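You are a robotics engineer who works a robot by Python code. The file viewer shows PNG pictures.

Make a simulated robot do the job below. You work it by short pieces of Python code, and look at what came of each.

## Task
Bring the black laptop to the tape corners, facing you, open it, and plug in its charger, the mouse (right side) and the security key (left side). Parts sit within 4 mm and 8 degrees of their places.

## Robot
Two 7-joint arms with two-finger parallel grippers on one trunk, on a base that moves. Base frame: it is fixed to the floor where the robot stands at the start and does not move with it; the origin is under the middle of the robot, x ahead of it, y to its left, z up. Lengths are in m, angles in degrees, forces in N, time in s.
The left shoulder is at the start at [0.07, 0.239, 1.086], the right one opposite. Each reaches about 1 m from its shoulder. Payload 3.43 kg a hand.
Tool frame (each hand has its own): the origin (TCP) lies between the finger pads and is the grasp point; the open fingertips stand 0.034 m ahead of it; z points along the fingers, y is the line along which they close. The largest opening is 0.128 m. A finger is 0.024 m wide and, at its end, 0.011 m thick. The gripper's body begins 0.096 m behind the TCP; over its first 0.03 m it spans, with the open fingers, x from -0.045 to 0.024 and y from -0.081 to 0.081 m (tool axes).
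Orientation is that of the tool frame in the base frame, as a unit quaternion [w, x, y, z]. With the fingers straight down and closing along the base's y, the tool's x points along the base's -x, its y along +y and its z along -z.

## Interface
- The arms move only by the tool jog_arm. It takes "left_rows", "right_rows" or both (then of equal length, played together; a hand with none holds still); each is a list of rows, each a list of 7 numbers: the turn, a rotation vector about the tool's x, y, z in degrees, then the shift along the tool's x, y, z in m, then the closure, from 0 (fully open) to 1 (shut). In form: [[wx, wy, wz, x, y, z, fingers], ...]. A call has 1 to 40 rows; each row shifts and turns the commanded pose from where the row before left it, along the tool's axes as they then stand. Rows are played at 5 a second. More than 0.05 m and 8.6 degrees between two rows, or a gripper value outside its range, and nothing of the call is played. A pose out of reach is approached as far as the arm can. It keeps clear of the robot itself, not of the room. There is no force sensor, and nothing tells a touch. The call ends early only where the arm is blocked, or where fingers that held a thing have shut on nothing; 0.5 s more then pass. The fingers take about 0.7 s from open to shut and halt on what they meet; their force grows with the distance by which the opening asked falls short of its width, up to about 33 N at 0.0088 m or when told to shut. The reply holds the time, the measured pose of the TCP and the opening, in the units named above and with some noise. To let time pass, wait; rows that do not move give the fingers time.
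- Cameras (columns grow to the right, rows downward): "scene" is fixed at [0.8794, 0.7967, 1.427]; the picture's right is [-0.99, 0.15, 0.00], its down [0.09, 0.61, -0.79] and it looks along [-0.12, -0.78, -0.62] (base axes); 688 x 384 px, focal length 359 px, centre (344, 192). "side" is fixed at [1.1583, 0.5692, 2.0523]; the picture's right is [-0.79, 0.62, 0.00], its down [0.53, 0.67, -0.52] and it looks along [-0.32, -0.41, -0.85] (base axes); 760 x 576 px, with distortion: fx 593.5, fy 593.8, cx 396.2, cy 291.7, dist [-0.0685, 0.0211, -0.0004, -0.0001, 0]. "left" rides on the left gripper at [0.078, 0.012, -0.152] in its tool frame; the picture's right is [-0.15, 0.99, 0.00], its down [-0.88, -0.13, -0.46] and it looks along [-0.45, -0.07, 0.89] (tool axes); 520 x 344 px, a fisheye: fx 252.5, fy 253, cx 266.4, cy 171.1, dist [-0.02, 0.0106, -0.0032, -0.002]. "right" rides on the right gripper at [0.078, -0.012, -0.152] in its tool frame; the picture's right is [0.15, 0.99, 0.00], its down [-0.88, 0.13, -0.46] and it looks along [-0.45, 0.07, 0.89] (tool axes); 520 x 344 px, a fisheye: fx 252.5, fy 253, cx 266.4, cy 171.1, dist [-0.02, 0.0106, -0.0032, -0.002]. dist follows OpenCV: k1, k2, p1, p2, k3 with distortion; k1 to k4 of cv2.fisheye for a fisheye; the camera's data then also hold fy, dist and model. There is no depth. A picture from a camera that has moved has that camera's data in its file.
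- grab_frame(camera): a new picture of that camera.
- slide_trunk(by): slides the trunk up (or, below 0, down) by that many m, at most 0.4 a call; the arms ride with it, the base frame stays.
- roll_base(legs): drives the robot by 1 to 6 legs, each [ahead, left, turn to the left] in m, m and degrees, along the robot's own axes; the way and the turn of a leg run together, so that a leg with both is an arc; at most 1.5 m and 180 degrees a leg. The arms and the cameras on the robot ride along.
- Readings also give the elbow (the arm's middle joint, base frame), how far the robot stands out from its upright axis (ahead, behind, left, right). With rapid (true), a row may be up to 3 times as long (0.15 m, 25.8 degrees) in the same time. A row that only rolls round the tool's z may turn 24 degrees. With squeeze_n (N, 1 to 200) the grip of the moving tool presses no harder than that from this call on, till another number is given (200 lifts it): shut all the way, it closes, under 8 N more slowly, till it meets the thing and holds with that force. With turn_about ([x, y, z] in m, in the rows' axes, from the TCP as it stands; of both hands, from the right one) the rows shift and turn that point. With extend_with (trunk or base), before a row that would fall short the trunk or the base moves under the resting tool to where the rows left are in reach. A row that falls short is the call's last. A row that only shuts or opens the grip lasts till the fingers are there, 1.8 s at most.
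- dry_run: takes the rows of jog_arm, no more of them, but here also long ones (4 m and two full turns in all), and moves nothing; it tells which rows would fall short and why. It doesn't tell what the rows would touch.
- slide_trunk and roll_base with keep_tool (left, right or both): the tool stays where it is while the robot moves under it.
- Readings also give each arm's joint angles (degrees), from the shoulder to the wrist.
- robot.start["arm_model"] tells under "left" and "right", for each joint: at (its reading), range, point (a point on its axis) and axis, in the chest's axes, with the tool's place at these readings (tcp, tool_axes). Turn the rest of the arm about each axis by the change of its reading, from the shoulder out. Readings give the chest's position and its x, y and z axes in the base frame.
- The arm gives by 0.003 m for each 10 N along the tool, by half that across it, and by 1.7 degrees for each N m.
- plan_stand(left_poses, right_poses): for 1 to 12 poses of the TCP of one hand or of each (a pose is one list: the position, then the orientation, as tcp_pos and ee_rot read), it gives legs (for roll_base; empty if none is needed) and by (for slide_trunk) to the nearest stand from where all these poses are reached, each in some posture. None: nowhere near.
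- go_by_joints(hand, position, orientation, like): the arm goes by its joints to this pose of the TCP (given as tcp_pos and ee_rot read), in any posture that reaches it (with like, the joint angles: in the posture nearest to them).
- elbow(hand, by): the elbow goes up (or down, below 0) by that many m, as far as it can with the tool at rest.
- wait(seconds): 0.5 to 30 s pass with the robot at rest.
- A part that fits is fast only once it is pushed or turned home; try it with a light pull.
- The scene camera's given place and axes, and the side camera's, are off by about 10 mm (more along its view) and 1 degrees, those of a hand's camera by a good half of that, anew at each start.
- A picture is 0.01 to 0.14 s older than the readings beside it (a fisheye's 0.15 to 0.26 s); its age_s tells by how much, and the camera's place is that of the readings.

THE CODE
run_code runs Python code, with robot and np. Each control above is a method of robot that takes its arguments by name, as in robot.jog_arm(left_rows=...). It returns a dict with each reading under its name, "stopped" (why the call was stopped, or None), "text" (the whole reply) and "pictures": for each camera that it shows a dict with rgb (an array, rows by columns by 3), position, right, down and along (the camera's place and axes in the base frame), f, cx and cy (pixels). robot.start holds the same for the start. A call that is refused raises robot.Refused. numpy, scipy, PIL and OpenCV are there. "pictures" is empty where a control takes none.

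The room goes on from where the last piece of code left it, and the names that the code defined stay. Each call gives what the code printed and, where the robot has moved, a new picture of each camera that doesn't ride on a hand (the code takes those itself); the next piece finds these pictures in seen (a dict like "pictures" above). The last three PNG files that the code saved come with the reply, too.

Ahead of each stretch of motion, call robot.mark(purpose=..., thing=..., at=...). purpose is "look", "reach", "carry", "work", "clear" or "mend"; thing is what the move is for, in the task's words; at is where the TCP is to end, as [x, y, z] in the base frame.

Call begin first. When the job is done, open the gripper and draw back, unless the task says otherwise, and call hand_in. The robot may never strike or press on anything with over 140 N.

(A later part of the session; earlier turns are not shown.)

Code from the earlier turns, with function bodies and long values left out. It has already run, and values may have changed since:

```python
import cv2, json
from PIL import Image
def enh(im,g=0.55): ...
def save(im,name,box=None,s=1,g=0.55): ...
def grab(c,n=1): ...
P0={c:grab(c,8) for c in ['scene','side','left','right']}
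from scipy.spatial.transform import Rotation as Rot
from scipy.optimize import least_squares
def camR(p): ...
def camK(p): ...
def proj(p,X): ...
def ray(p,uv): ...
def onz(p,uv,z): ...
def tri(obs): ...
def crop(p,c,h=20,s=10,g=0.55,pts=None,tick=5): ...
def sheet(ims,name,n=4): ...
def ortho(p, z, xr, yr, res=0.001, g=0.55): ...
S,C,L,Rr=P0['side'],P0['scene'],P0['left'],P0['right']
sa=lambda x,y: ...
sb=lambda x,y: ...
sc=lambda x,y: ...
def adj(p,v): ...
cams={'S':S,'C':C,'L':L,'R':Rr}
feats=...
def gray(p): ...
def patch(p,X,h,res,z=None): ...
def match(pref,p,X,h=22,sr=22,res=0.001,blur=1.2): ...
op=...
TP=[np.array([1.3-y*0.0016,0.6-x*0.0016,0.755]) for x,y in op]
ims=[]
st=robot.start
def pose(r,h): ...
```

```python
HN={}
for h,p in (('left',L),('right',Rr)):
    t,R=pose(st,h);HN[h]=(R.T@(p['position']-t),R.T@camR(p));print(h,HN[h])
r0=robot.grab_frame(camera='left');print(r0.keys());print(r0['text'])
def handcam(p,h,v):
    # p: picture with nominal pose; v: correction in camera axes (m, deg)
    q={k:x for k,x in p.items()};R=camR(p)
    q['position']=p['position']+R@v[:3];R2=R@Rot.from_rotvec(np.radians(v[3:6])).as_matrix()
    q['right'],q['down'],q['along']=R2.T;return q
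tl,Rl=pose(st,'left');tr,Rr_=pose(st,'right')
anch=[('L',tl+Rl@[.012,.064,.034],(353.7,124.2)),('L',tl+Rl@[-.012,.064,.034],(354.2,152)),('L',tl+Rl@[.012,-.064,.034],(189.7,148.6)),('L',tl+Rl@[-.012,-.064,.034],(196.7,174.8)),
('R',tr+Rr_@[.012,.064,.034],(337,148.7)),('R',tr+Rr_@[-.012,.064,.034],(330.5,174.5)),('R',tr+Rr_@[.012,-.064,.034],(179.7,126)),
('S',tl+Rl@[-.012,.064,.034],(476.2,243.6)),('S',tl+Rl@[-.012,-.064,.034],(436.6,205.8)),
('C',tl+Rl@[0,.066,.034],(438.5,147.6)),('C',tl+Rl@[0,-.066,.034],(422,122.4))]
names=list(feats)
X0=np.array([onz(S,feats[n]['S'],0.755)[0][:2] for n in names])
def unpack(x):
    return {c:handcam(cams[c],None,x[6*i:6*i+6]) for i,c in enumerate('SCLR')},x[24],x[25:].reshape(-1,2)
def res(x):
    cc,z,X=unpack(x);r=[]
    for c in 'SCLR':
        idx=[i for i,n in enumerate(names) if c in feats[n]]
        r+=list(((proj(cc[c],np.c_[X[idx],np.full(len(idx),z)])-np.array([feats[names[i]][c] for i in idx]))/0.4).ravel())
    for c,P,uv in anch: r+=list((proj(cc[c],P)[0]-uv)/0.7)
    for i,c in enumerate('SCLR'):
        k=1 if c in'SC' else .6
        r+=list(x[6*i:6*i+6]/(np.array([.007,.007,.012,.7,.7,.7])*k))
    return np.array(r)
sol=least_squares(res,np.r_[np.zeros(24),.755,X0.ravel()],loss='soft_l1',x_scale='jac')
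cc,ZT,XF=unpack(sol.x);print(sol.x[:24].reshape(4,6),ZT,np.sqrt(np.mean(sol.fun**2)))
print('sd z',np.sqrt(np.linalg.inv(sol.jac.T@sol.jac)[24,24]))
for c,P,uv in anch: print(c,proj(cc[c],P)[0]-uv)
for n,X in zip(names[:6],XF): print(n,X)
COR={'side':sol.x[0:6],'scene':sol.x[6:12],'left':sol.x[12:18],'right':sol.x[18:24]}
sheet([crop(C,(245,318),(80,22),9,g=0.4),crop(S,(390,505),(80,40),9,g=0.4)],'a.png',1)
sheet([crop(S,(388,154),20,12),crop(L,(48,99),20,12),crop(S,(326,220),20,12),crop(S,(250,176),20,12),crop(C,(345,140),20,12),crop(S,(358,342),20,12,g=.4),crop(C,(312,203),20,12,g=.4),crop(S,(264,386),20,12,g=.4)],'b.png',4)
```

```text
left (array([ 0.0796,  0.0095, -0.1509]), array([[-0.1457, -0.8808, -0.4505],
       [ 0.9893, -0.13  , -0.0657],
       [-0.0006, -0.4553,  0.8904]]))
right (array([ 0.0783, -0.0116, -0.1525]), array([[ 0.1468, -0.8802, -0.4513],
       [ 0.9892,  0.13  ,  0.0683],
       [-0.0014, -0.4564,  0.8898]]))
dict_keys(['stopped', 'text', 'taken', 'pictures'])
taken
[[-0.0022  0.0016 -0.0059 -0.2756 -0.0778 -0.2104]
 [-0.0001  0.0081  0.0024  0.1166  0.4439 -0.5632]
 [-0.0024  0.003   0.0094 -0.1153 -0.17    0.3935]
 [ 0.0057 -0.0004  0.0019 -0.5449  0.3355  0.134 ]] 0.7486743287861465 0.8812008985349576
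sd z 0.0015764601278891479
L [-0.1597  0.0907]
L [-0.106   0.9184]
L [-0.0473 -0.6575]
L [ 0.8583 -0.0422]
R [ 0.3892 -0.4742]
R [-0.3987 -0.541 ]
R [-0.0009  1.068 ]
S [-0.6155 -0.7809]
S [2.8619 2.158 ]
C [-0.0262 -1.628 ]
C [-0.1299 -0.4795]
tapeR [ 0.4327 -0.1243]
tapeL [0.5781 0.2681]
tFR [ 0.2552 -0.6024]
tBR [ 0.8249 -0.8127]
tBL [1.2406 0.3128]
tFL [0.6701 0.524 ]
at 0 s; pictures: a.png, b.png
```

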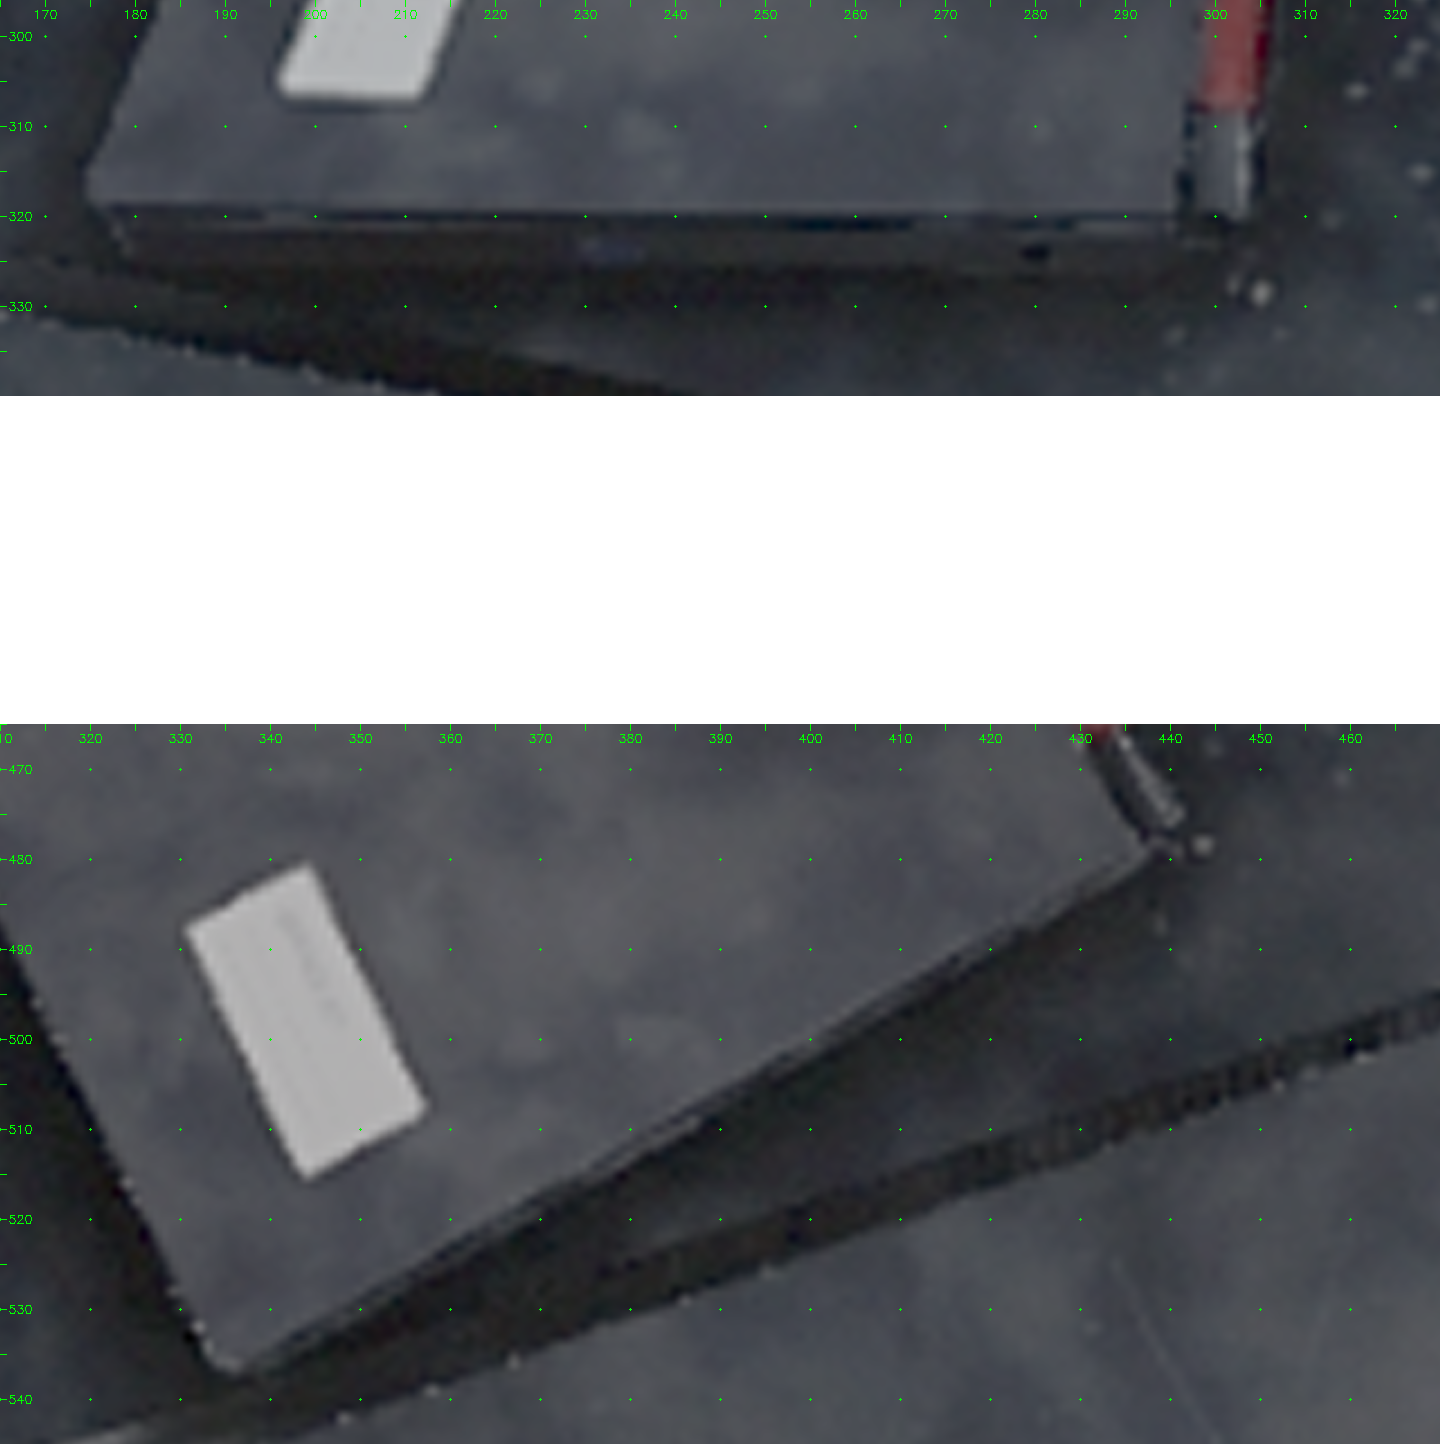

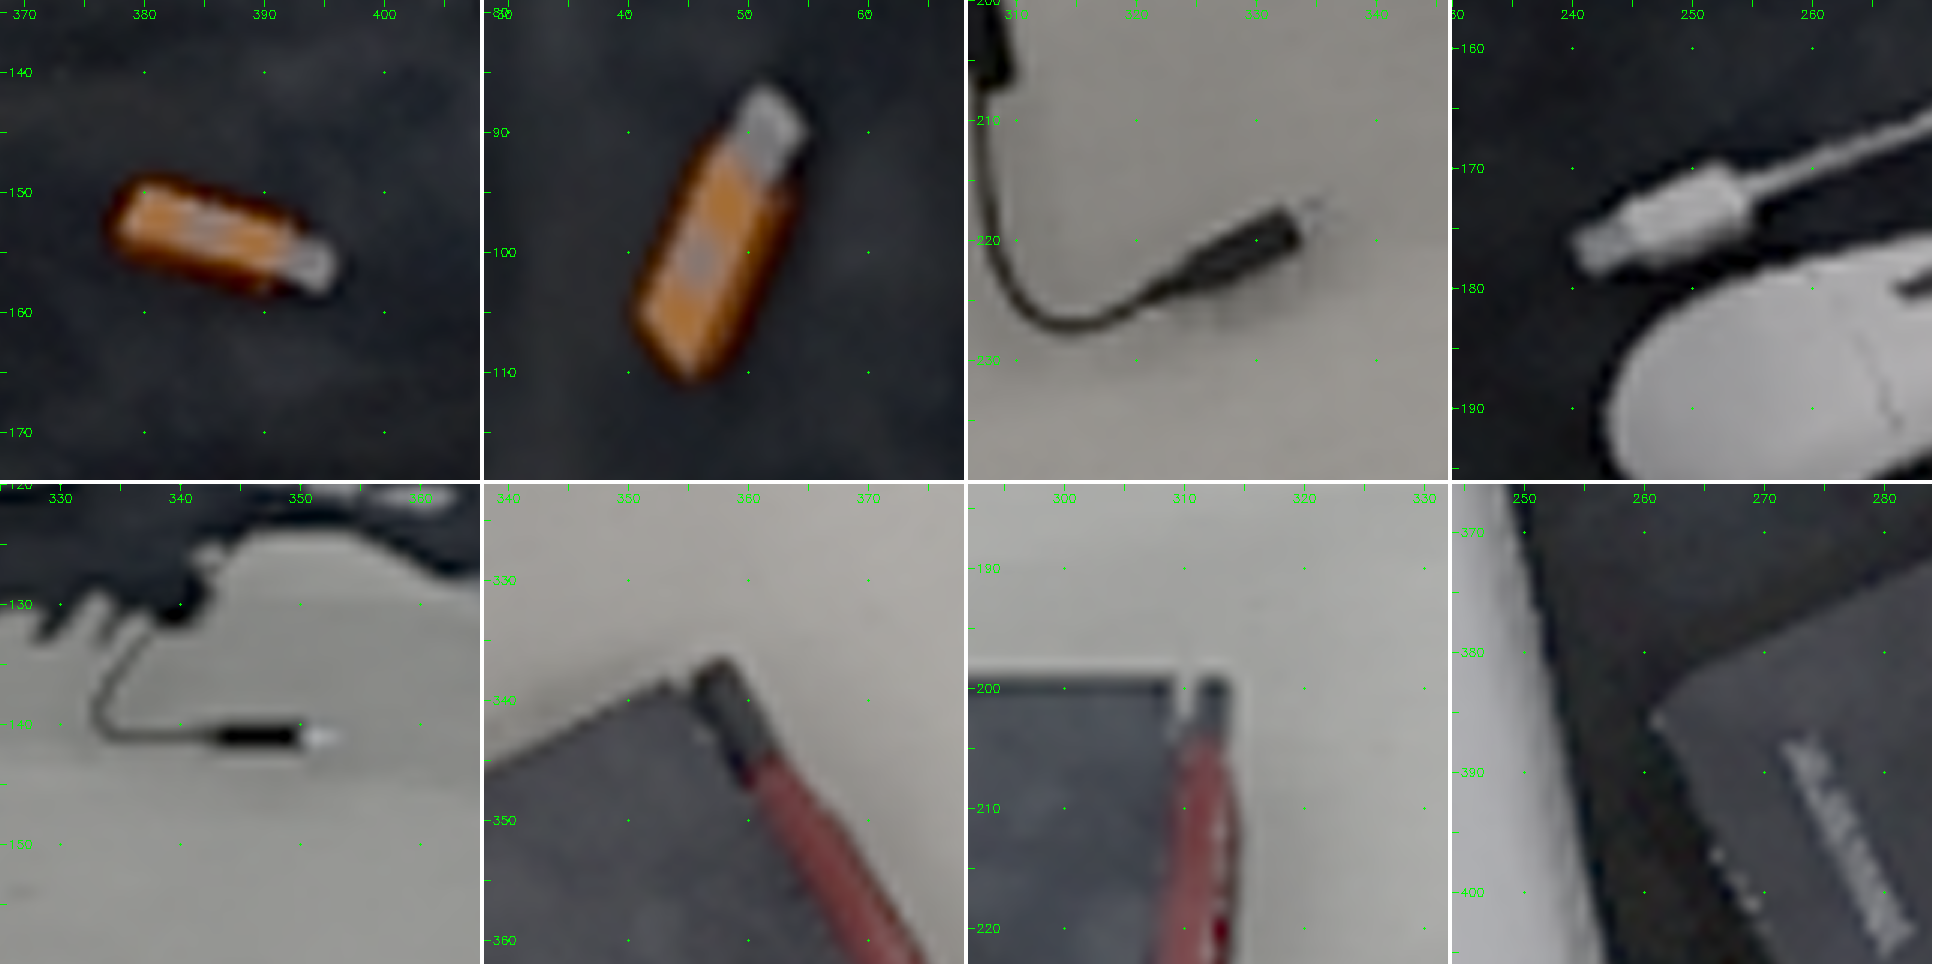

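```python
S1,C1,L1,R1=cc['S'],cc['C'],cc['L'],cc['R']
d=XF[5]-XF[2];d2=XF[4]-XF[3];print(np.degrees(np.arctan2(-d[0],d[1])),np.degrees(np.arctan2(-d2[0],d2[1])))
TH=np.radians(-20.25)
RT=Rot.from_euler('z',TH).as_matrix();OT=np.r_[(XF[0]+XF[1])/2,ZT]
def toT(X): return (np.asarray(X)-OT)@RT
def frT(X): return np.asarray(X)@RT.T+OT
print(OT)
for n,X in zip(names[:6],XF): print(n,toT(np.r_[X,ZT]))
def tt(n,*o):
    X,e=tri(o);print(n,toT(X),e);return X
tt('stk',(S1,(330.3,487.8)),(C1,sb(301,772)))
tt('stk',(S1,(344.3,480.4)),(C1,sb(356,773)))
tt('stk',(S1,(357.7,507.8)),(C1,(211.6,307.3)))
tt('stk',(S1,(343.7,516)),(C1,(195.3,306.7)))
tt('FR',(S1,(335,538.3)),(C1,(173.8,318.5)))
tt('BR',(S1,(438,479.5)),(C1,(296,319.7)))
tt('BL',(S1,(353.7,338.5)),(C1,(309,199.2)))
tt('FL',(S1,(259.6,384.3)),(C1,sb(366,485)))
tt('hingeL',(S1,(357.3,337)),(C1,(312.3,199.5)))
tt('hingeR',(S1,(439.7,476.7)),(C1,(301,320)))
tt('chg front',(S1,(333,218.8)),(C1,(350,141)))
tt('chg back',(S1,(324.3,223)),(C1,(343,141)))
tt('chg tip',(S1,(336.3,217.3)),(C1,(353.3,141)))
tt('bead',(S1,(308,206.5)),(C1,(339.3,131.2)))
tt('key tip',(S1,(396,156.5)),(L1,(53,87.5)),(C1,(417.8,127)))
tt('key back',(S1,(378,151.5)),(L1,(42.7,108)),(C1,(406.3,120.8)))
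tt('key dot',(S1,(385,153)),(L1,(45.7,100.3)),(C1,(411.3,122.7)))
print('usb',toT(onz(S1,[(240.5,177.3),(244.5,175),(254,171.5)],ZT+.005)))
print('mouse',toT(onz(S1,[sa(160,285),sa(256,256),sa(205,245),sa(215,292)],ZT+.015)))
print('robot',toT([0,0,0]))
def orthoT(p,z,ur,vr,res=0.001,g=0.55,grid=0.05,pts=None):
    us=np.arange(ur[1],ur[0],-res);vs=np.arange(vr[1],vr[0],-res)
    U,V=np.meshgrid(us,vs,indexing='ij')
    uv=proj(p,frT(np.c_[U.ravel(),V.ravel(),np.full(U.size,z)])).reshape(len(us),len(vs),2).astype(np.float32)
    o=cv2.remap(enh(p['rgb'],g),uv[...,0],uv[...,1],cv2.INTER_CUBIC)
    for u in np.arange(np.ceil(ur[0]/grid),ur[1]/grid)*grid:
        y=int(round((ur[1]-u)/res));cv2.putText(o,f'{u*1000:.0f}',(0,y+4),0,0.38,(0,255,0),1)
        for v in np.arange(np.ceil(vr[0]/grid),vr[1]/grid)*grid:
            cv2.circle(o,(int(round((vr[1]-v)/res)),y),1,(0,255,0),-1)
    for v in np.arange(np.ceil(vr[0]/grid),vr[1]/grid)*grid:
        cv2.putText(o,f'{v*1000:.0f}',(int(round((vr[1]-v)/res))-14,11),0,0.38,(0,255,0),1)
    if pts is not None:
        for q in pts: cv2.drawMarker(o,(int(round((vr[1]-q[1])/res)),int(round((ur[1]-q[0])/res))),(255,0,0),0,9,1)
    return o
sheet([orthoT(S1,0,(-0.1,0.7),(-0.8,0.6),0.0008)],'a.png')
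sheet([crop(S,(270,90),(110,90),5,tick=10),crop(C,(370,60),(70,60),7,tick=10)],'b.png')
```

```text
-20.22192390199986 -20.269039927443625
[0.5054 0.0719 0.7487]
tapeR [-0.0002 -0.2093  0.    ]
tapeL [0.0002 0.2093 0.    ]
tFR [-0.0014 -0.7193  0.    ]
tBR [ 0.606  -0.7193  0.    ]
tBL [0.6064 0.4804 0.    ]
tFL [-0.0019  0.4812  0.    ]
stk [0.4895 0.3836 0.0311] [array([ 0. , -0.1]), array([-0.1,  0.1])]
stk [0.4569 0.3766 0.0296] [array([ 0.1, -0.4]), array([-0.3,  0.2])]
stk [0.4459 0.4399 0.0263] [array([-0.1,  0.3]), array([ 0.2, -0.2])]
stk [0.4779 0.4474 0.0288] [array([-0. ,  0.1]), array([ 0.1, -0.1])]
FR [0.5053 0.4832 0.03  ] [array([ 0.2, -0.7]), array([-0.7,  0.5])]
BR [0.2671 0.4356 0.0329] [array([ 0.1, -0.3]), array([-0.3,  0.2])]
BL [0.3485 0.0584 0.0266] [array([-0.2,  0.2]), array([ 0.2, -0.1])]
FL [0.5872 0.1039 0.0228] [array([ 0.2, -0.4]), array([-0.3,  0.2])]
hingeL [0.3391 0.0569 0.026 ] [array([-0.2,  0.3]), array([ 0.3, -0.1])]
hingeR [0.2599 0.4288 0.0232] [array([ 0.2, -0.5]), array([-0.5,  0.4])]
chg front [ 0.3036 -0.3241  0.0061] [array([-0.2,  0.3]), array([ 0.2, -0.1])]
chg back [ 0.3293 -0.3181  0.0058] [array([-0.,  0.]), array([ 0., -0.])]
chg tip [ 0.2927 -0.3279  0.005 ] [array([-0.,  0.]), array([ 0., -0.])]
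bead [ 0.3588 -0.3894  0.0049] [array([-0.,  0.]), array([ 0., -0.])]
key tip [ 0.0656 -0.4961  0.0035] [array([-0. ,  0.3]), array([-0.2, -0.4]), array([-0.1, -0.1])]
key back [ 0.1116 -0.531   0.0068] [array([-0.2, -0.2]), array([0.2, 0.5]), array([0.4, 0.2])]
key dot [ 0.0929 -0.5174  0.0077] [array([ 0.1, -0.2]), array([ 0.1, -0. ]), array([-0.1,  0. ])]
usb [[ 0.5223 -0.5563  0.005 ]
 [ 0.5096 -0.5615  0.005 ]
 [ 0.4805 -0.5664  0.005 ]]
mouse [[ 0.5233 -0.4825  0.015 ]
 [ 0.4102 -0.4914  0.015 ]
 [ 0.4632 -0.5261  0.015 ]
 [ 0.4654 -0.453   0.015 ]]
robot [-0.4493 -0.2424 -0.7487]
at 0 s; pictures: a.png
```

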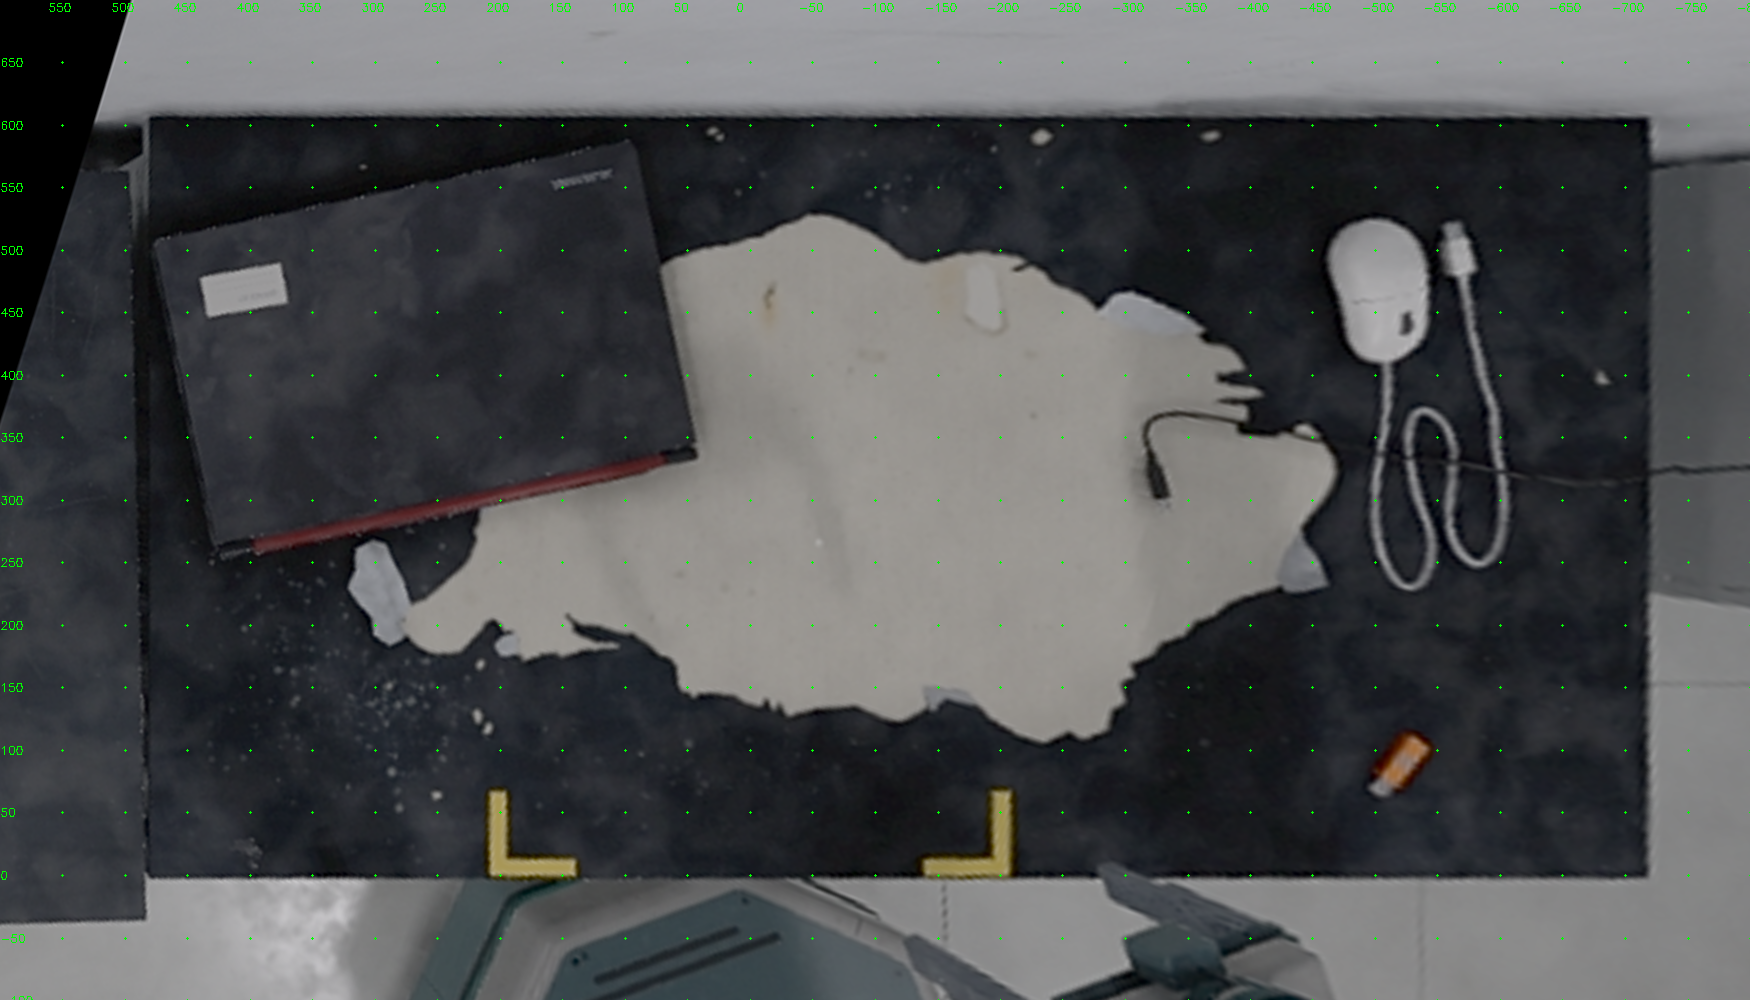

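```python
def G(c,n=8):
    ps=[robot.grab_frame(camera=c)['pictures'][c] for i in range(n)]
    p=dict(ps[-1]); p['rgb']=np.mean([q['rgb'].astype(np.float32) for q in ps],0)
    for k in('position','right','down','along'): p[k]=np.mean([q[k] for q in ps],0)
    p['sd']=np.std([q['position'] for q in ps],0)
    q=handcam(p,None,COR[c]);q['raw']={k:v for k,v in p.items() if k!='rgb'};q['name']=c
    return q
S2=G('side',30);C2=G('scene',30);L2=G('left',10);R2=G('right',10)
print(L2['sd'],L2['raw']['position'],R2['sd'])
def plane(p,O,a,b,ar,br,res,g=0.5,grid=0.01,lab=2,pts=None,gain=1):
    # T-frame plane; a to the right, b up
    As=np.arange(ar[0],ar[1],res);Bs=np.arange(br[1],br[0],-res)
    B,A=np.meshgrid(Bs,As,indexing='ij')
    X=np.asarray(O)+A.reshape(-1,1)*np.asarray(a)+B.reshape(-1,1)*np.asarray(b)
    uv=proj(p,frT(X)).reshape(len(Bs),len(As),2).astype(np.float32)
    o=enh((cv2.remap(np.asarray(p['rgb'],np.float32),uv[...,0],uv[...,1],cv2.INTER_CUBIC)*gain).clip(0,255),g)
    ia=np.arange(np.ceil(ar[0]/grid),ar[1]/grid);ib=np.arange(np.ceil(br[0]/grid),br[1]/grid)
    for j in ib:
        y=int(round((br[1]-j*grid)/res))
        if j%lab==0: cv2.putText(o,f'{j*grid*1000:.0f}',(0,y+4),0,0.38,(0,255,0),1)
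        for i in ia: cv2.circle(o,(int(round((i*grid-ar[0])/res)),y),1,(0,255,0),-1)
    for i in ia:
        if i%lab==0: cv2.putText(o,f'{i*grid*1000:.0f}',(int(round((i*grid-ar[0])/res))-10,11),0,0.38,(0,255,0),1)
    if pts is not None:
        for q in pts: cv2.drawMarker(o,(int(round((q[0]-ar[0])/res)),int(round((br[1]-q[1])/res))),(255,0,0),0,9,1)
    return o
def dirv(a): return np.array([np.cos(np.radians(a)),np.sin(np.radians(a)),0])
EZ=np.array([0,0,1.])
a0=12.2;c0=np.array([0.427,0.270,0])
sheet([plane(p,c0+EZ*0.027,dirv(a0-90),dirv(a0),(-.22,.22),(-.16,.15),0.0005,gain=2) for p in(S2,C2)]+[plane(C2,c0+dirv(a0+90)*.193,-dirv(a0),EZ,(-.15,.16),(-.02,.05),0.00035,gain=4)],'a1.png',2)
sheet([orthoT(S2,-ZT+0.2,(-1,0.2),(-0.9,0.8),0.002,grid=.1),orthoT(R2,-ZT,(-1,0.5),(-1.2,0.5),0.002,grid=.1)],'b1.png',2)
```

```text
[0. 0. 0.] [0.4435 0.0044 1.1414] [0. 0. 0.]
at 0 s; pictures: a1.png, b1.png
```

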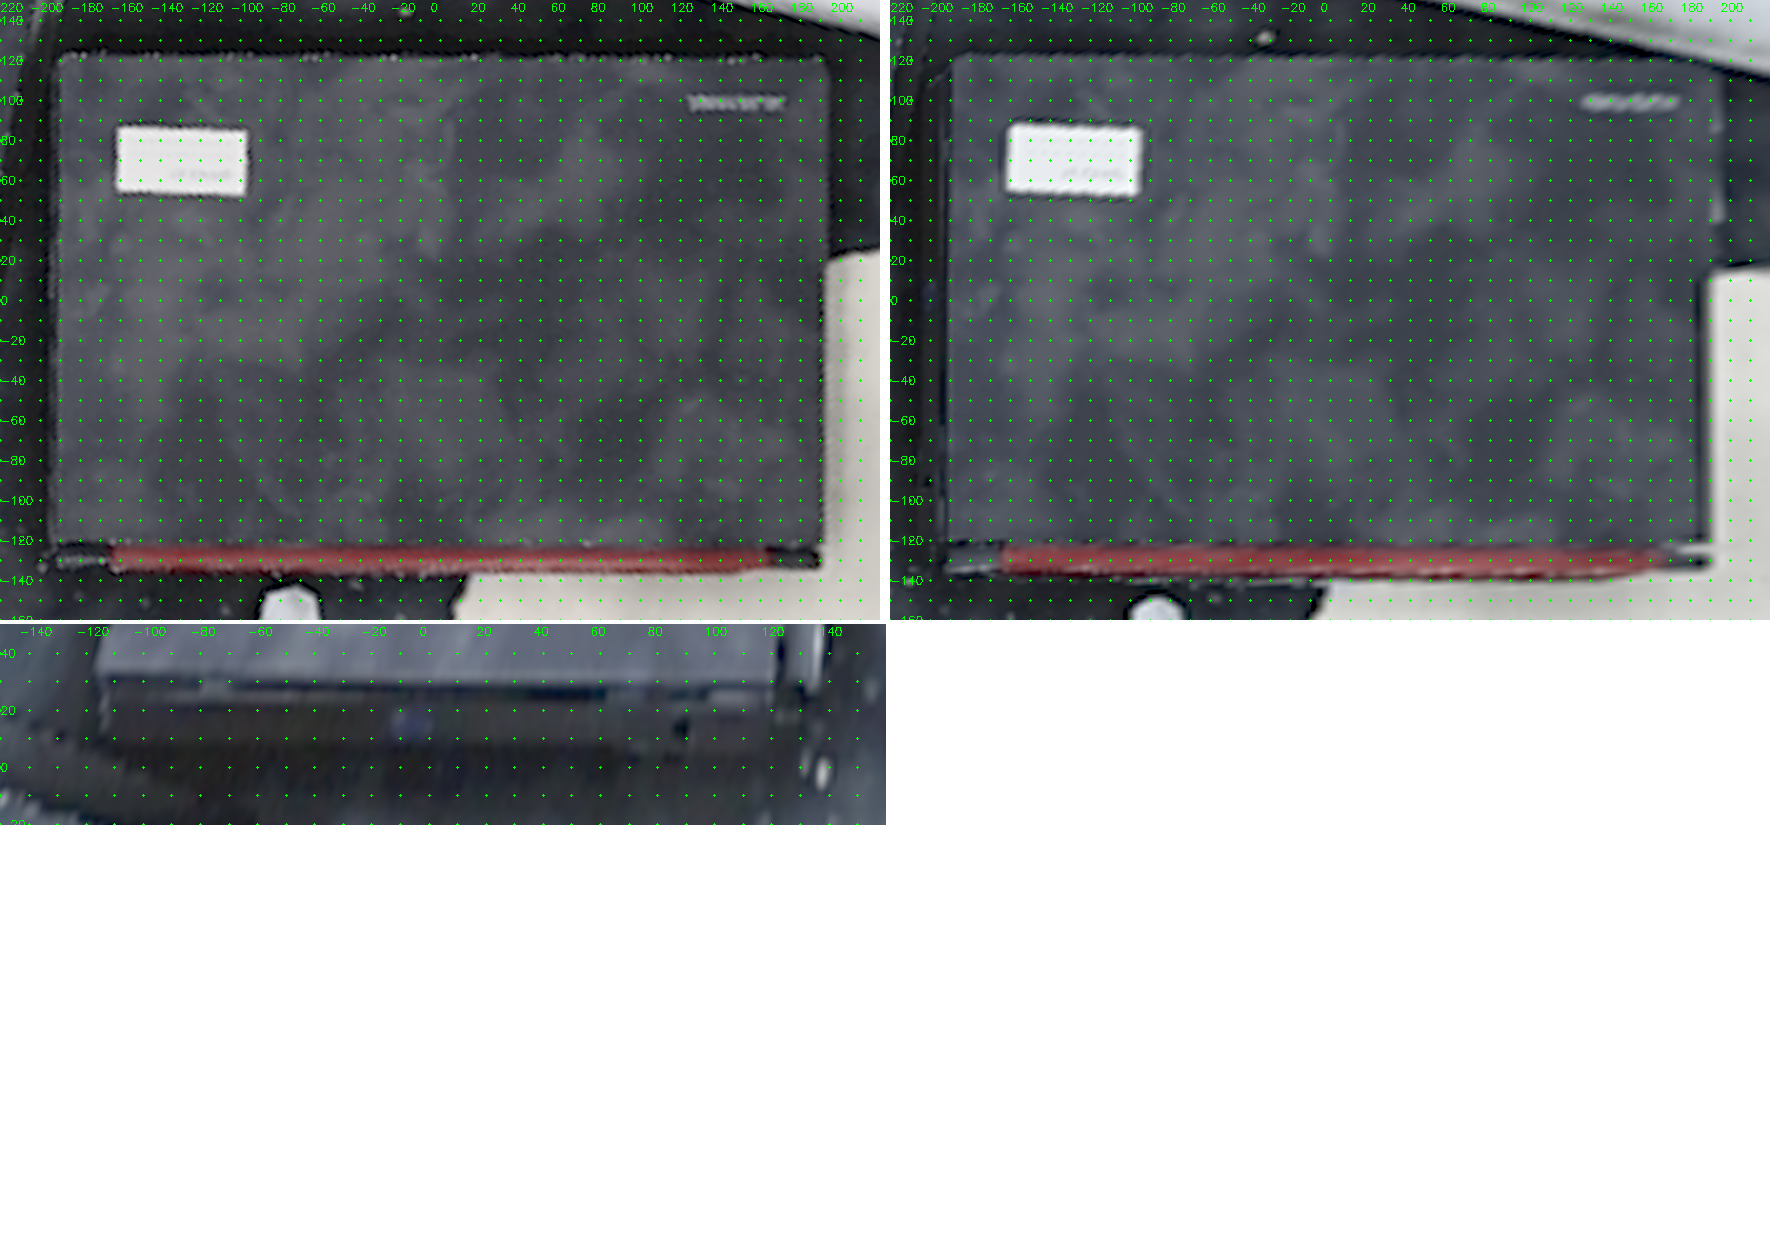

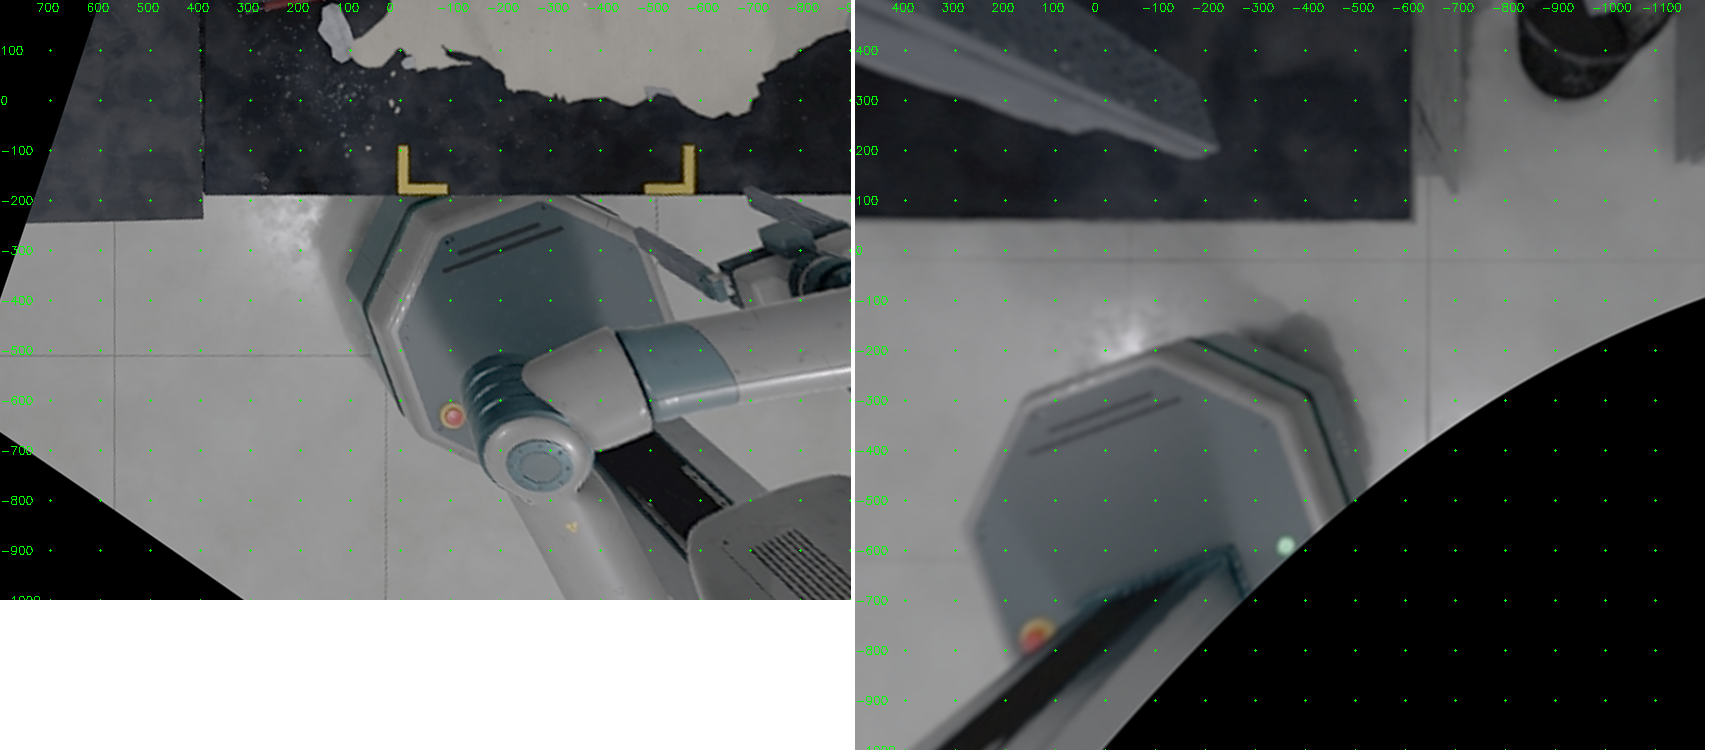

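```python
rows=[]
for i in range(6):
    r=robot.wait(seconds=0.5)
    pl=robot.grab_frame(camera='left')['pictures']['left'];pr=robot.grab_frame(camera='right')['pictures']['right']
    print(r['left_tcp_pos'],r['left_ee_rot'],pl['position'],pl['along'],r['right_tcp_pos'],pr['position'],r['robot x, y, heading'],r['chest position'],r['left_joint angles'])
print(r['text'])
print([m for m in dir(robot) if not m.startswith('_')])
AM=st['arm_model']
def fk(h,q):
    m=AM[h];R=np.eye(3);t=np.zeros(3);pts=[];axs=[]
    for i in range(7):
        a=np.array(m['axis'][i]);a=a/np.linalg.norm(a);p=np.array(m['point'][i])
        pts.append(R@p+t);axs.append(R@a)
        Ri=cv2.Rodrigues(a*np.radians(q[i]-m['at'][i]))[0]
        t=t+R@(p-Ri@p);R=R@Ri
    return R@np.array(m['tcp'])+t,R@np.array(m['tool_axes']).T,np.array(pts),np.array(axs)
for h in('left','right'): print(fk(h,[0,0,0,0,0,0,0])[:3])
print(robot.dry_run(left_rows=[[0,0,0,-0.2,0.1,0.1,0]])['text'])
```

```text
[0.5231, -0.005, 0.9904] [-0.001, 0.0, 1.0, 0.0] [0.4439 0.0044 1.1416] [ 0.4476 -0.0649 -0.8918] [0.2851, -0.6365, 0.9805] [ 0.2073 -0.6482  1.1333] [-0.0052, 0.002, 0.1] [0.0045, -0.0016, 1.0848] [96.1, 15.1, -75.2, 103.6, -80.2, 104.5, -89.5]
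[0.5231, -0.005, 0.9905] [-0.001, 0.0, 1.0, 0.0] [0.4439 0.0044 1.1417] [ 0.4478 -0.0649 -0.8918] [0.2851, -0.6364, 0.9805] [ 0.2073 -0.6482  1.1333] [-0.0052, 0.002, 0.1] [0.0045, -0.0016, 1.0848] [96.1, 15.1, -75.2, 103.6, -80.2, 104.5, -89.5]
[0.5231, -0.005, 0.9904] [-0.001, 0.0, 1.0, 0.0] [0.4439 0.0044 1.1416] [ 0.4478 -0.0649 -0.8918] [0.2851, -0.6364, 0.9805] [ 0.2073 -0.6482  1.1333] [-0.0052, 0.002, 0.1] [0.0045, -0.0016, 1.0848] [96.1, 15.1, -75.2, 103.6, -80.2, 104.5, -89.5]
[0.5231, -0.005, 0.9904] [-0.001, 0.0, 1.0, 0.0] [0.4439 0.0044 1.1416] [ 0.4477 -0.0649 -0.8918] [0.2851, -0.6364, 0.9805] [ 0.2073 -0.6482  1.1333] [-0.0052, 0.002, 0.1] [0.0045, -0.0016, 1.0848] [96.1, 15.1, -75.2, 103.6, -80.2, 104.5, -89.5]
[0.5231, -0.005, 0.9904] [-0.001, 0.0, 1.0, 0.0] [0.4439 0.0044 1.1416] [ 0.4478 -0.0649 -0.8918] [0.2851, -0.6364, 0.9805] [ 0.2073 -0.6482  1.1333] [-0.0052, 0.002, 0.1] [0.0045, -0.0016, 1.0848] [96.1, 15.1, -75.2, 103.6, -80.2, 104.5, -89.5]
[0.5231, -0.005, 0.9904] [-0.001, 0.0, 1.0, 0.0] [0.4439 0.0044 1.1416] [ 0.4478 -0.0649 -0.8918] [0.2851, -0.6364, 0.9805] [ 0.2073 -0.6482  1.1333] [-0.0052, 0.002, 0.1] [0.0045, -0.0016, 1.0848] [96.1, 15.1, -75.2, 103.6, -80.2, 104.5, -89.5]
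time_s: 3.1
left_tcp_pos: [0.5231, -0.005, 0.9904]
left_ee_rot: [-0.001, 0.0, 1.0, 0.0]
left_opening: 0.1281
left_joint angles: [96.1, 15.1, -75.2, 103.6, -80.2, 104.5, -89.5]
left_elbow: [0.4874, 0.3221, 1.1404]
right_tcp_pos: [0.2851, -0.6364, 0.9805]
right_ee_rot: [-0.001, 0.0, 1.0, 0.001]
right_opening: 0.1279
right_joint angles: [110.8, 10.4, 81.8, 115.7, -110.2, -85.0, -126.8]
right_elbow: [0.4559, -0.3474, 1.2383]
trunk travel left (down, up): [-0.566, 0.374]
robot x, y, heading: [-0.0052, 0.002, 0.1]
stands out: [0.585, 0.299, 0.386, 0.719]
chest position: [0.0045, -0.0016, 1.0848]
chest axes: [[1.0, 0.0, -0.0041], [0.0, 1.0, 0.0013], [0.0041, -0.0013, 1.0]]
['Refused', 'start']
(array([ 0.0696,  0.2396, -1.0006]), array([[-1.    , -0.    ,  0.0041],
       [-0.    ,  1.    , -0.0013],
       [-0.0041, -0.0013, -1.    ]]), array([[ 0.0656,  0.1647,  0.0004],
       [ 0.0656,  0.2408,  0.0003],
       [ 0.0662,  0.2406, -0.1282],
       [ 0.1   ,  0.2402, -0.4279],
       [ 0.0678,  0.2401, -0.5357],
       [ 0.0687,  0.2397, -0.7646],
       [ 0.0689,  0.2397, -0.8196]]))
(array([ 0.0697, -0.2395, -1.0001]), array([[-1.    ,  0.0001,  0.0041],
       [ 0.0001,  1.    , -0.0015],
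       [-0.0041, -0.0016, -1.    ]]), array([[ 0.0656, -0.1619,  0.0008],
       [ 0.0656, -0.2381,  0.0009],
       [ 0.0661, -0.2383, -0.1276],
       [ 0.1   , -0.2387, -0.4273],
       [ 0.0677, -0.2389, -0.5352],
       [ 0.0687, -0.2392, -0.7641],
       [ 0.0689, -0.2393, -0.8191]]))
every row is in reach
at 3 s; pictures: scene, side
```

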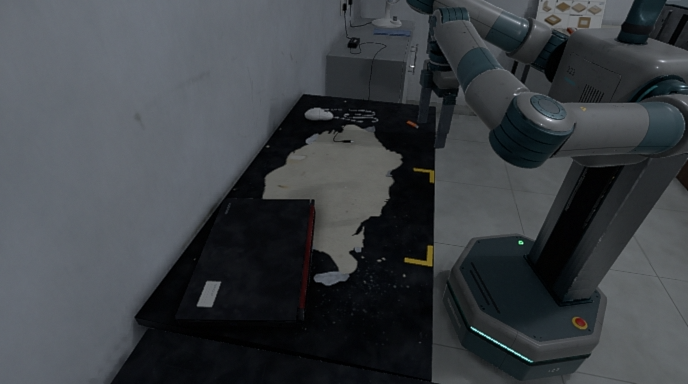

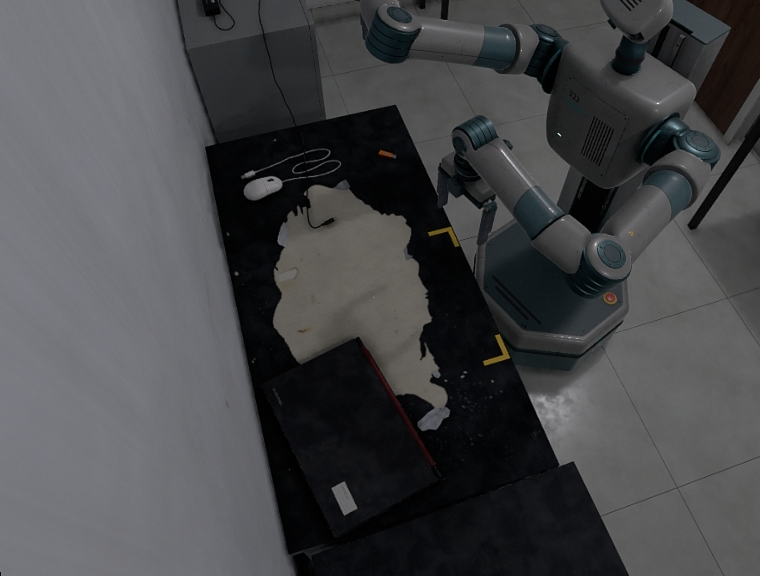

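```python
from scipy.spatial.transform import Slerp
from scipy.interpolate import PchipInterpolator
LAST=r
def poseT(r,h):
    t,R=pose(r,h);return toT(t),RT.T@R
def baseT(r):
    b=r['robot x, y, heading'];return np.r_[toT([b[0],b[1],0])[:2],b[2]-np.degrees(TH)]
def Rz(a): return Rot.from_euler('z',a,degrees=True).as_matrix()
def Ry(a): return Rot.from_euler('y',a,degrees=True).as_matrix()
def Rx(a): return Rot.from_euler('x',a,degrees=True).as_matrix()
def down(yaw,tilt=0,roll=0):
    # tool x (camera side) toward yaw; tilt>0: hand leans to the camera side (fingers point away from it)
    return Rz(yaw)@Ry(tilt)@Rx(180+roll)
def rows_from(p0,poses,grips):
    t,R=p0;out=[]
    for (t2,R2),g in zip(poses,grips):
        out.append([float(x) for x in np.r_[np.degrees(Rot.from_matrix(R.T@R2).as_rotvec()),R.T@(t2-t),g]]);t,R=t2,R2
    return out
def quat(R):
    q=Rot.from_matrix(RT@R).as_quat();return [float(q[3]),float(q[0]),float(q[1]),float(q[2])]
def ik(h,P,b,q0,zc=1.085,w=0.0):
    Rb=Rz(b[2]);o=np.array([b[0],b[1],zc-ZT])+Rb@[0.0097,-0.0036,0]
    t=Rb.T@(P[0]-o);R=Rb.T@P[1];rg=np.array(AM[h]['range']);mid=rg.mean(1);hw=(rg[:,1]-rg[:,0])/2
    def f(q):
        a,B,pts,_=fk(h,q)
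        return np.r_[(a-t)*1000,cv2.Rodrigues(R.T@B)[0].ravel()*300,(q-q0)*0.02,((q-mid)/hw)**6*1.5]
    s=least_squares(f,np.clip(q0,rg[:,0]+.1,rg[:,1]-.1),bounds=(rg[:,0],rg[:,1]),max_nfev=60)
    pts=fk(h,s.x)[2]@Rb.T+o
    return s.x,np.linalg.norm(s.fun[:6]),pts
a0=12.0;c0=np.array([0.427,0.2715,0])
def clamp(c,a,gl=0,gr=0,up=0):
    f=dirv(a)
    RL=down(a+180,15);RR=down(a+180,0)
    # left: +x face of the fingers on the lid's upper front edge, 17 mm from the tip
    tL=c+f*(0.1235+gl)+EZ*(0.027+up)-RL@[0.012,0,0.017]
    tR=c-f*(0.1355+gr)+EZ*(0.008+up)-RR@[-0.012,0,0.034]
    return (tL,RL),(tR,RR)
cF=np.array([0.0155+0.1235,0,0])
ks=[0,0.2,0.45,0.75,1]
kp=PchipInterpolator(ks,np.array([[*c0[:2],a0],[0.345,0.215,30],[0.26,0.13,85],[0.18,0.045,150],[*cF[:2],180]]))
def lap(s):
    k=kp(s);return np.r_[k[:2],0],k[2]
B1=np.array([-0.31,0.17,-15])
q={h:np.array(LAST[h+'_joint angles']) for h in('left','right')}
q['right']=np.array([90,15,-75,70,-80,100,50.])
print(baseT(LAST))
for s in np.linspace(0,1,11):
    c,a=lap(s);PL,PR=clamp(c,a)
    cor=np.array([c+dirv(a)*x+dirv(a+90)*y for x in(.124,-.136) for y in(.194,-.194)])
    q['left'],e1,p1=ik('left',PL,B1,q['left']);q['right'],e2,p2=ik('right',PR,B1,q['right'])
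    print(round(s,1),cor.min(0)[:2],cor.max(0)[:2],q['left'].round(),round(e1,1),p1[3].round(2),q['right'].round(),round(e2,1),p2[3].round(2))
def virt(P,b):
    # the pose as it would stand to the robot if the robot were at b
    bn=baseT(LAST);R=Rz(bn[2]-b[2]);return (R@(P[0]-np.r_[b[:2],0])+np.r_[bn[:2],0],R@P[1])
seq=[clamp(c0,a0,.01,.012,.08),clamp(c0,a0)]+[clamp(*lap(s)) for s in np.linspace(0.1,1,10)]
kw={h+'_rows':rows_from(poseT(LAST,h),[virt(P[i],B1) for P in seq],[0]*len(seq)) for i,h in enumerate(('left','right'))}
print(robot.dry_run(**kw))
print('leg',toT(onz(S1,[(690,228),(722,140)],0)))
```

```text
[-0.4548 -0.2423 20.35  ]
0.0 [0.2536 0.0535] [0.5886 0.487 ] [  85.   36.  -90.   66. -105.   77. -121.] 0.0 [0.24 0.5  0.3 ] [ 126.  -23. -147.   91.    9.   23.  172.] 124.2 [0.06 0.01 0.54]
0.1 [0.1934 0.0172] [0.5639 0.468 ] [  86.   38.  -93.   78. -106.   80. -105.] 0.0 [0.23 0.52 0.31] [ 130.  -23. -147.   97.    4.   25.  172.] 97.2 [0.05 0.01 0.57]
0.2 [ 0.1302 -0.021 ] [0.5494 0.445 ] [  87.   40.  -96.   88. -107.   84.  -85.] 0.0 [0.23 0.53 0.32] [ 127.  -19. -147.   95.  -12.   33.  172.] 67.0 [ 0.06 -0.02  0.56]
0.3 [ 0.0734 -0.0488] [0.5364 0.4027] [  90.   41. -100.   98. -104.   88.  -58.] 0.0 [0.22 0.54 0.33] [ 124.  -12. -147.   99.  -33.   35.  172.] 23.0 [ 0.07 -0.07  0.55]
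0.4 [ 0.0506 -0.0397] [0.4969 0.3208] [  93.   40. -104.  109.  -98.   91.  -23.] 0.0 [0.22 0.54 0.35] [ 118.    2. -141.  101.  -59.   41.  163.] 0.0 [ 0.08 -0.18  0.52]
0.5 [ 0.0386 -0.0421] [0.4529 0.2591] [  95.   37. -107.  117.  -90.   90.   11.] 0.0 [0.23 0.51 0.36] [ 108.   13. -127.   96.  -72.   57.  140.] 0.0 [ 0.08 -0.25  0.45]
0.6 [-0.0137 -0.1306] [0.4523 0.2884] [  95.   31. -107.  123.  -83.   86.   45.] 0.0 [0.24 0.47 0.36] [ 102.   15. -118.   89.  -77.   66.  113.] 0.0 [ 0.08 -0.27  0.41]
0.7 [-0.0271 -0.1797] [0.4182 0.2857] [  95.   23. -107.  124.  -79.   78.   74.] 0.0 [0.25 0.41 0.36] [  98.   15. -112.   85.  -80.   71.   91.] 0.0 [ 0.08 -0.27  0.38]
0.8 [-0.0188 -0.197 ] [0.3703 0.2611] [  93.   16. -105.  123.  -79.   74.   96.] 0.0 [0.25 0.36 0.36] [  96.   14. -109.   85.  -82.   73.   76.] 0.0 [ 0.09 -0.26  0.37]
0.9 [-0.0019 -0.1986] [0.3193 0.2274] [  92.   10. -103.  121.  -80.   72.  112.] 0.0 [0.25 0.31 0.35] [  95.   14. -107.   86.  -84.   75.   66.] 0.0 [ 0.09 -0.26  0.36]
1.0 [ 0.015 -0.194] [0.275 0.194] [  92.    6. -103.  118.  -81.   69.  124.] 0.0 [0.24 0.28 0.35] [  94.   14. -105.   89.  -86.   76.   59.] 0.0 [ 0.09 -0.26  0.36]
{'stopped': None, 'text': "right hand would fall short: row 1, 2, 3, 4, 5, 6, 7, 8, 9, 10, 11, 12 (row 1: the arm would meet the robot's body; short by 0.582 m and 18.0 degrees; another posture of the arm reaches the last pose; with extend_with the robot looks for a place from which the rows are in reach)", 'right hand would fall short': "row 1, 2, 3, 4, 5, 6, 7, 8, 9, 10, 11, 12 (row 1: the arm would meet the robot's body; short by 0.582 m and 18.0 degrees; another posture of the arm reaches the last pose; with extend_with the robot looks for a place from which the rows are in reach)", 'pictures': {}}
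leg [[-1.2612 -0.4007 -0.7487]
 [-1.7171 -0.824  -0.7487]]
at 3 s; pictures: scene, side
```

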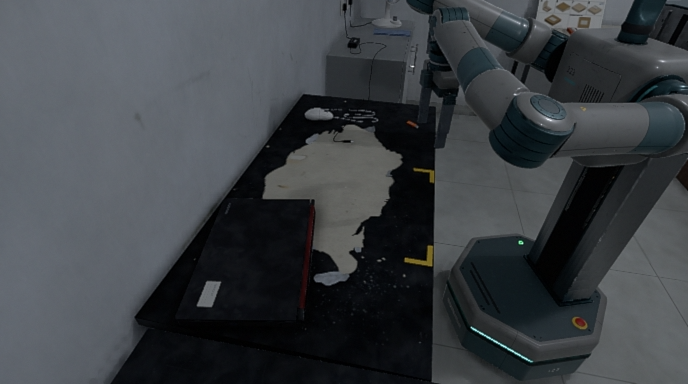

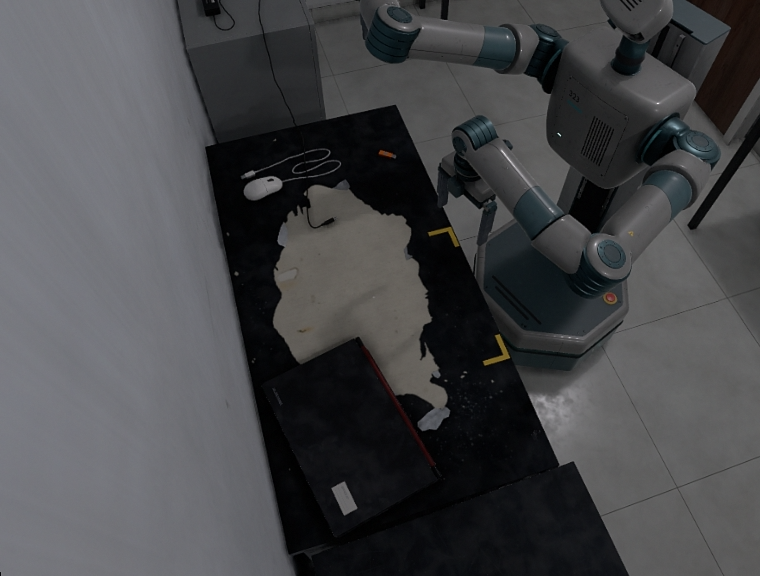

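```python
qq=np.array([90,5,-90,70,90,-80,40.])
for s in np.linspace(0,1,6):
    PL,PR=clamp(*lap(s));qq,e2,p2=ik('right',PR,B1,qq);print(s,qq.round(),round(e2,1),p2[3].round(2))
def armT(h,q,b,zc=1.085):
    Rb=Rz(b[2]);o=np.array([b[0],b[1],zc-ZT])+Rb@[0.0097,-0.0036,0]
    a,B,pts,_=fk(h,q);return Rb@a+o,Rb@B,pts@Rb.T+o
PRpre=clamp(c0,a0,.01,.03,.14)[1]
qg,e,_=ik('right',PRpre,B1,np.array([95,0,-95,70,90,-80,40.]));print(qg,e)
q0=np.array(LAST['right_joint angles'])
for s in np.linspace(0,1,11):
    t,R,pts=armT('right',q0+(qg-q0)*s,B1);print(t.round(2),R[:,2].round(2),'elbow',pts[3].round(2))
```

```text
0.0 [ 86. -14. -95.  69.  89. -85.  56.] 0.0 [ 0.13 -0.06  0.31]
0.2 [ 89.   2. -98.  96.  88. -82.  48.] 0.0 [ 0.12 -0.18  0.33]
0.4 [  90.   18. -100.  101.   89.  -80.   -6.] 0.0 [ 0.08 -0.29  0.34]
0.6000000000000001 [  90.   19. -100.   89.   90.  -80.  -65.] 0.0 [ 0.07 -0.3   0.33]
0.8 [  90.   15. -100.   85.   91.  -80. -103.] 0.0 [ 0.09 -0.27  0.33]
1.0 [  90.   15. -100.   89.   91.  -80. -121.] 0.0 [ 0.09 -0.27  0.34]
[102.4481 -11.1964 -93.2511  76.7131 103.4511 -87.3016  60.2365] 0.006939681754477926
[-0.2  -0.52  0.24] [ 0.01 -0.   -1.  ] elbow [ 0.04 -0.29  0.49]
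[-0.17 -0.62  0.38] [ 0.08 -0.54 -0.84] elbow [ 0.05 -0.27  0.5 ]
[-0.11 -0.64  0.58] [ 0.2  -0.88 -0.42] elbow [ 0.06 -0.25  0.5 ]
[-0.02 -0.56  0.77] [ 0.39 -0.92  0.06] elbow [ 0.07 -0.23  0.5 ]
[ 0.09 -0.39  0.9 ] [ 0.63 -0.67  0.4 ] elbow [ 0.08 -0.2   0.5 ]
[ 0.2  -0.18  0.92] [ 0.85 -0.26  0.46] elbow [ 0.09 -0.18  0.49]
[0.29 0.02 0.84] [0.97 0.12 0.23] elbow [ 0.1  -0.16  0.48]
[0.34 0.17 0.68] [ 0.92  0.34 -0.18] elbow [ 0.1  -0.13  0.47]
[0.34 0.25 0.49] [ 0.72  0.35 -0.61] elbow [ 0.11 -0.11  0.46]
[0.31 0.27 0.32] [ 0.38  0.2  -0.9 ] elbow [ 0.12 -0.09  0.44]
[0.25 0.23 0.18] [-0.  0. -1.] elbow [ 0.12 -0.08  0.43]
at 3 s; pictures: none, as the robot has not moved
```

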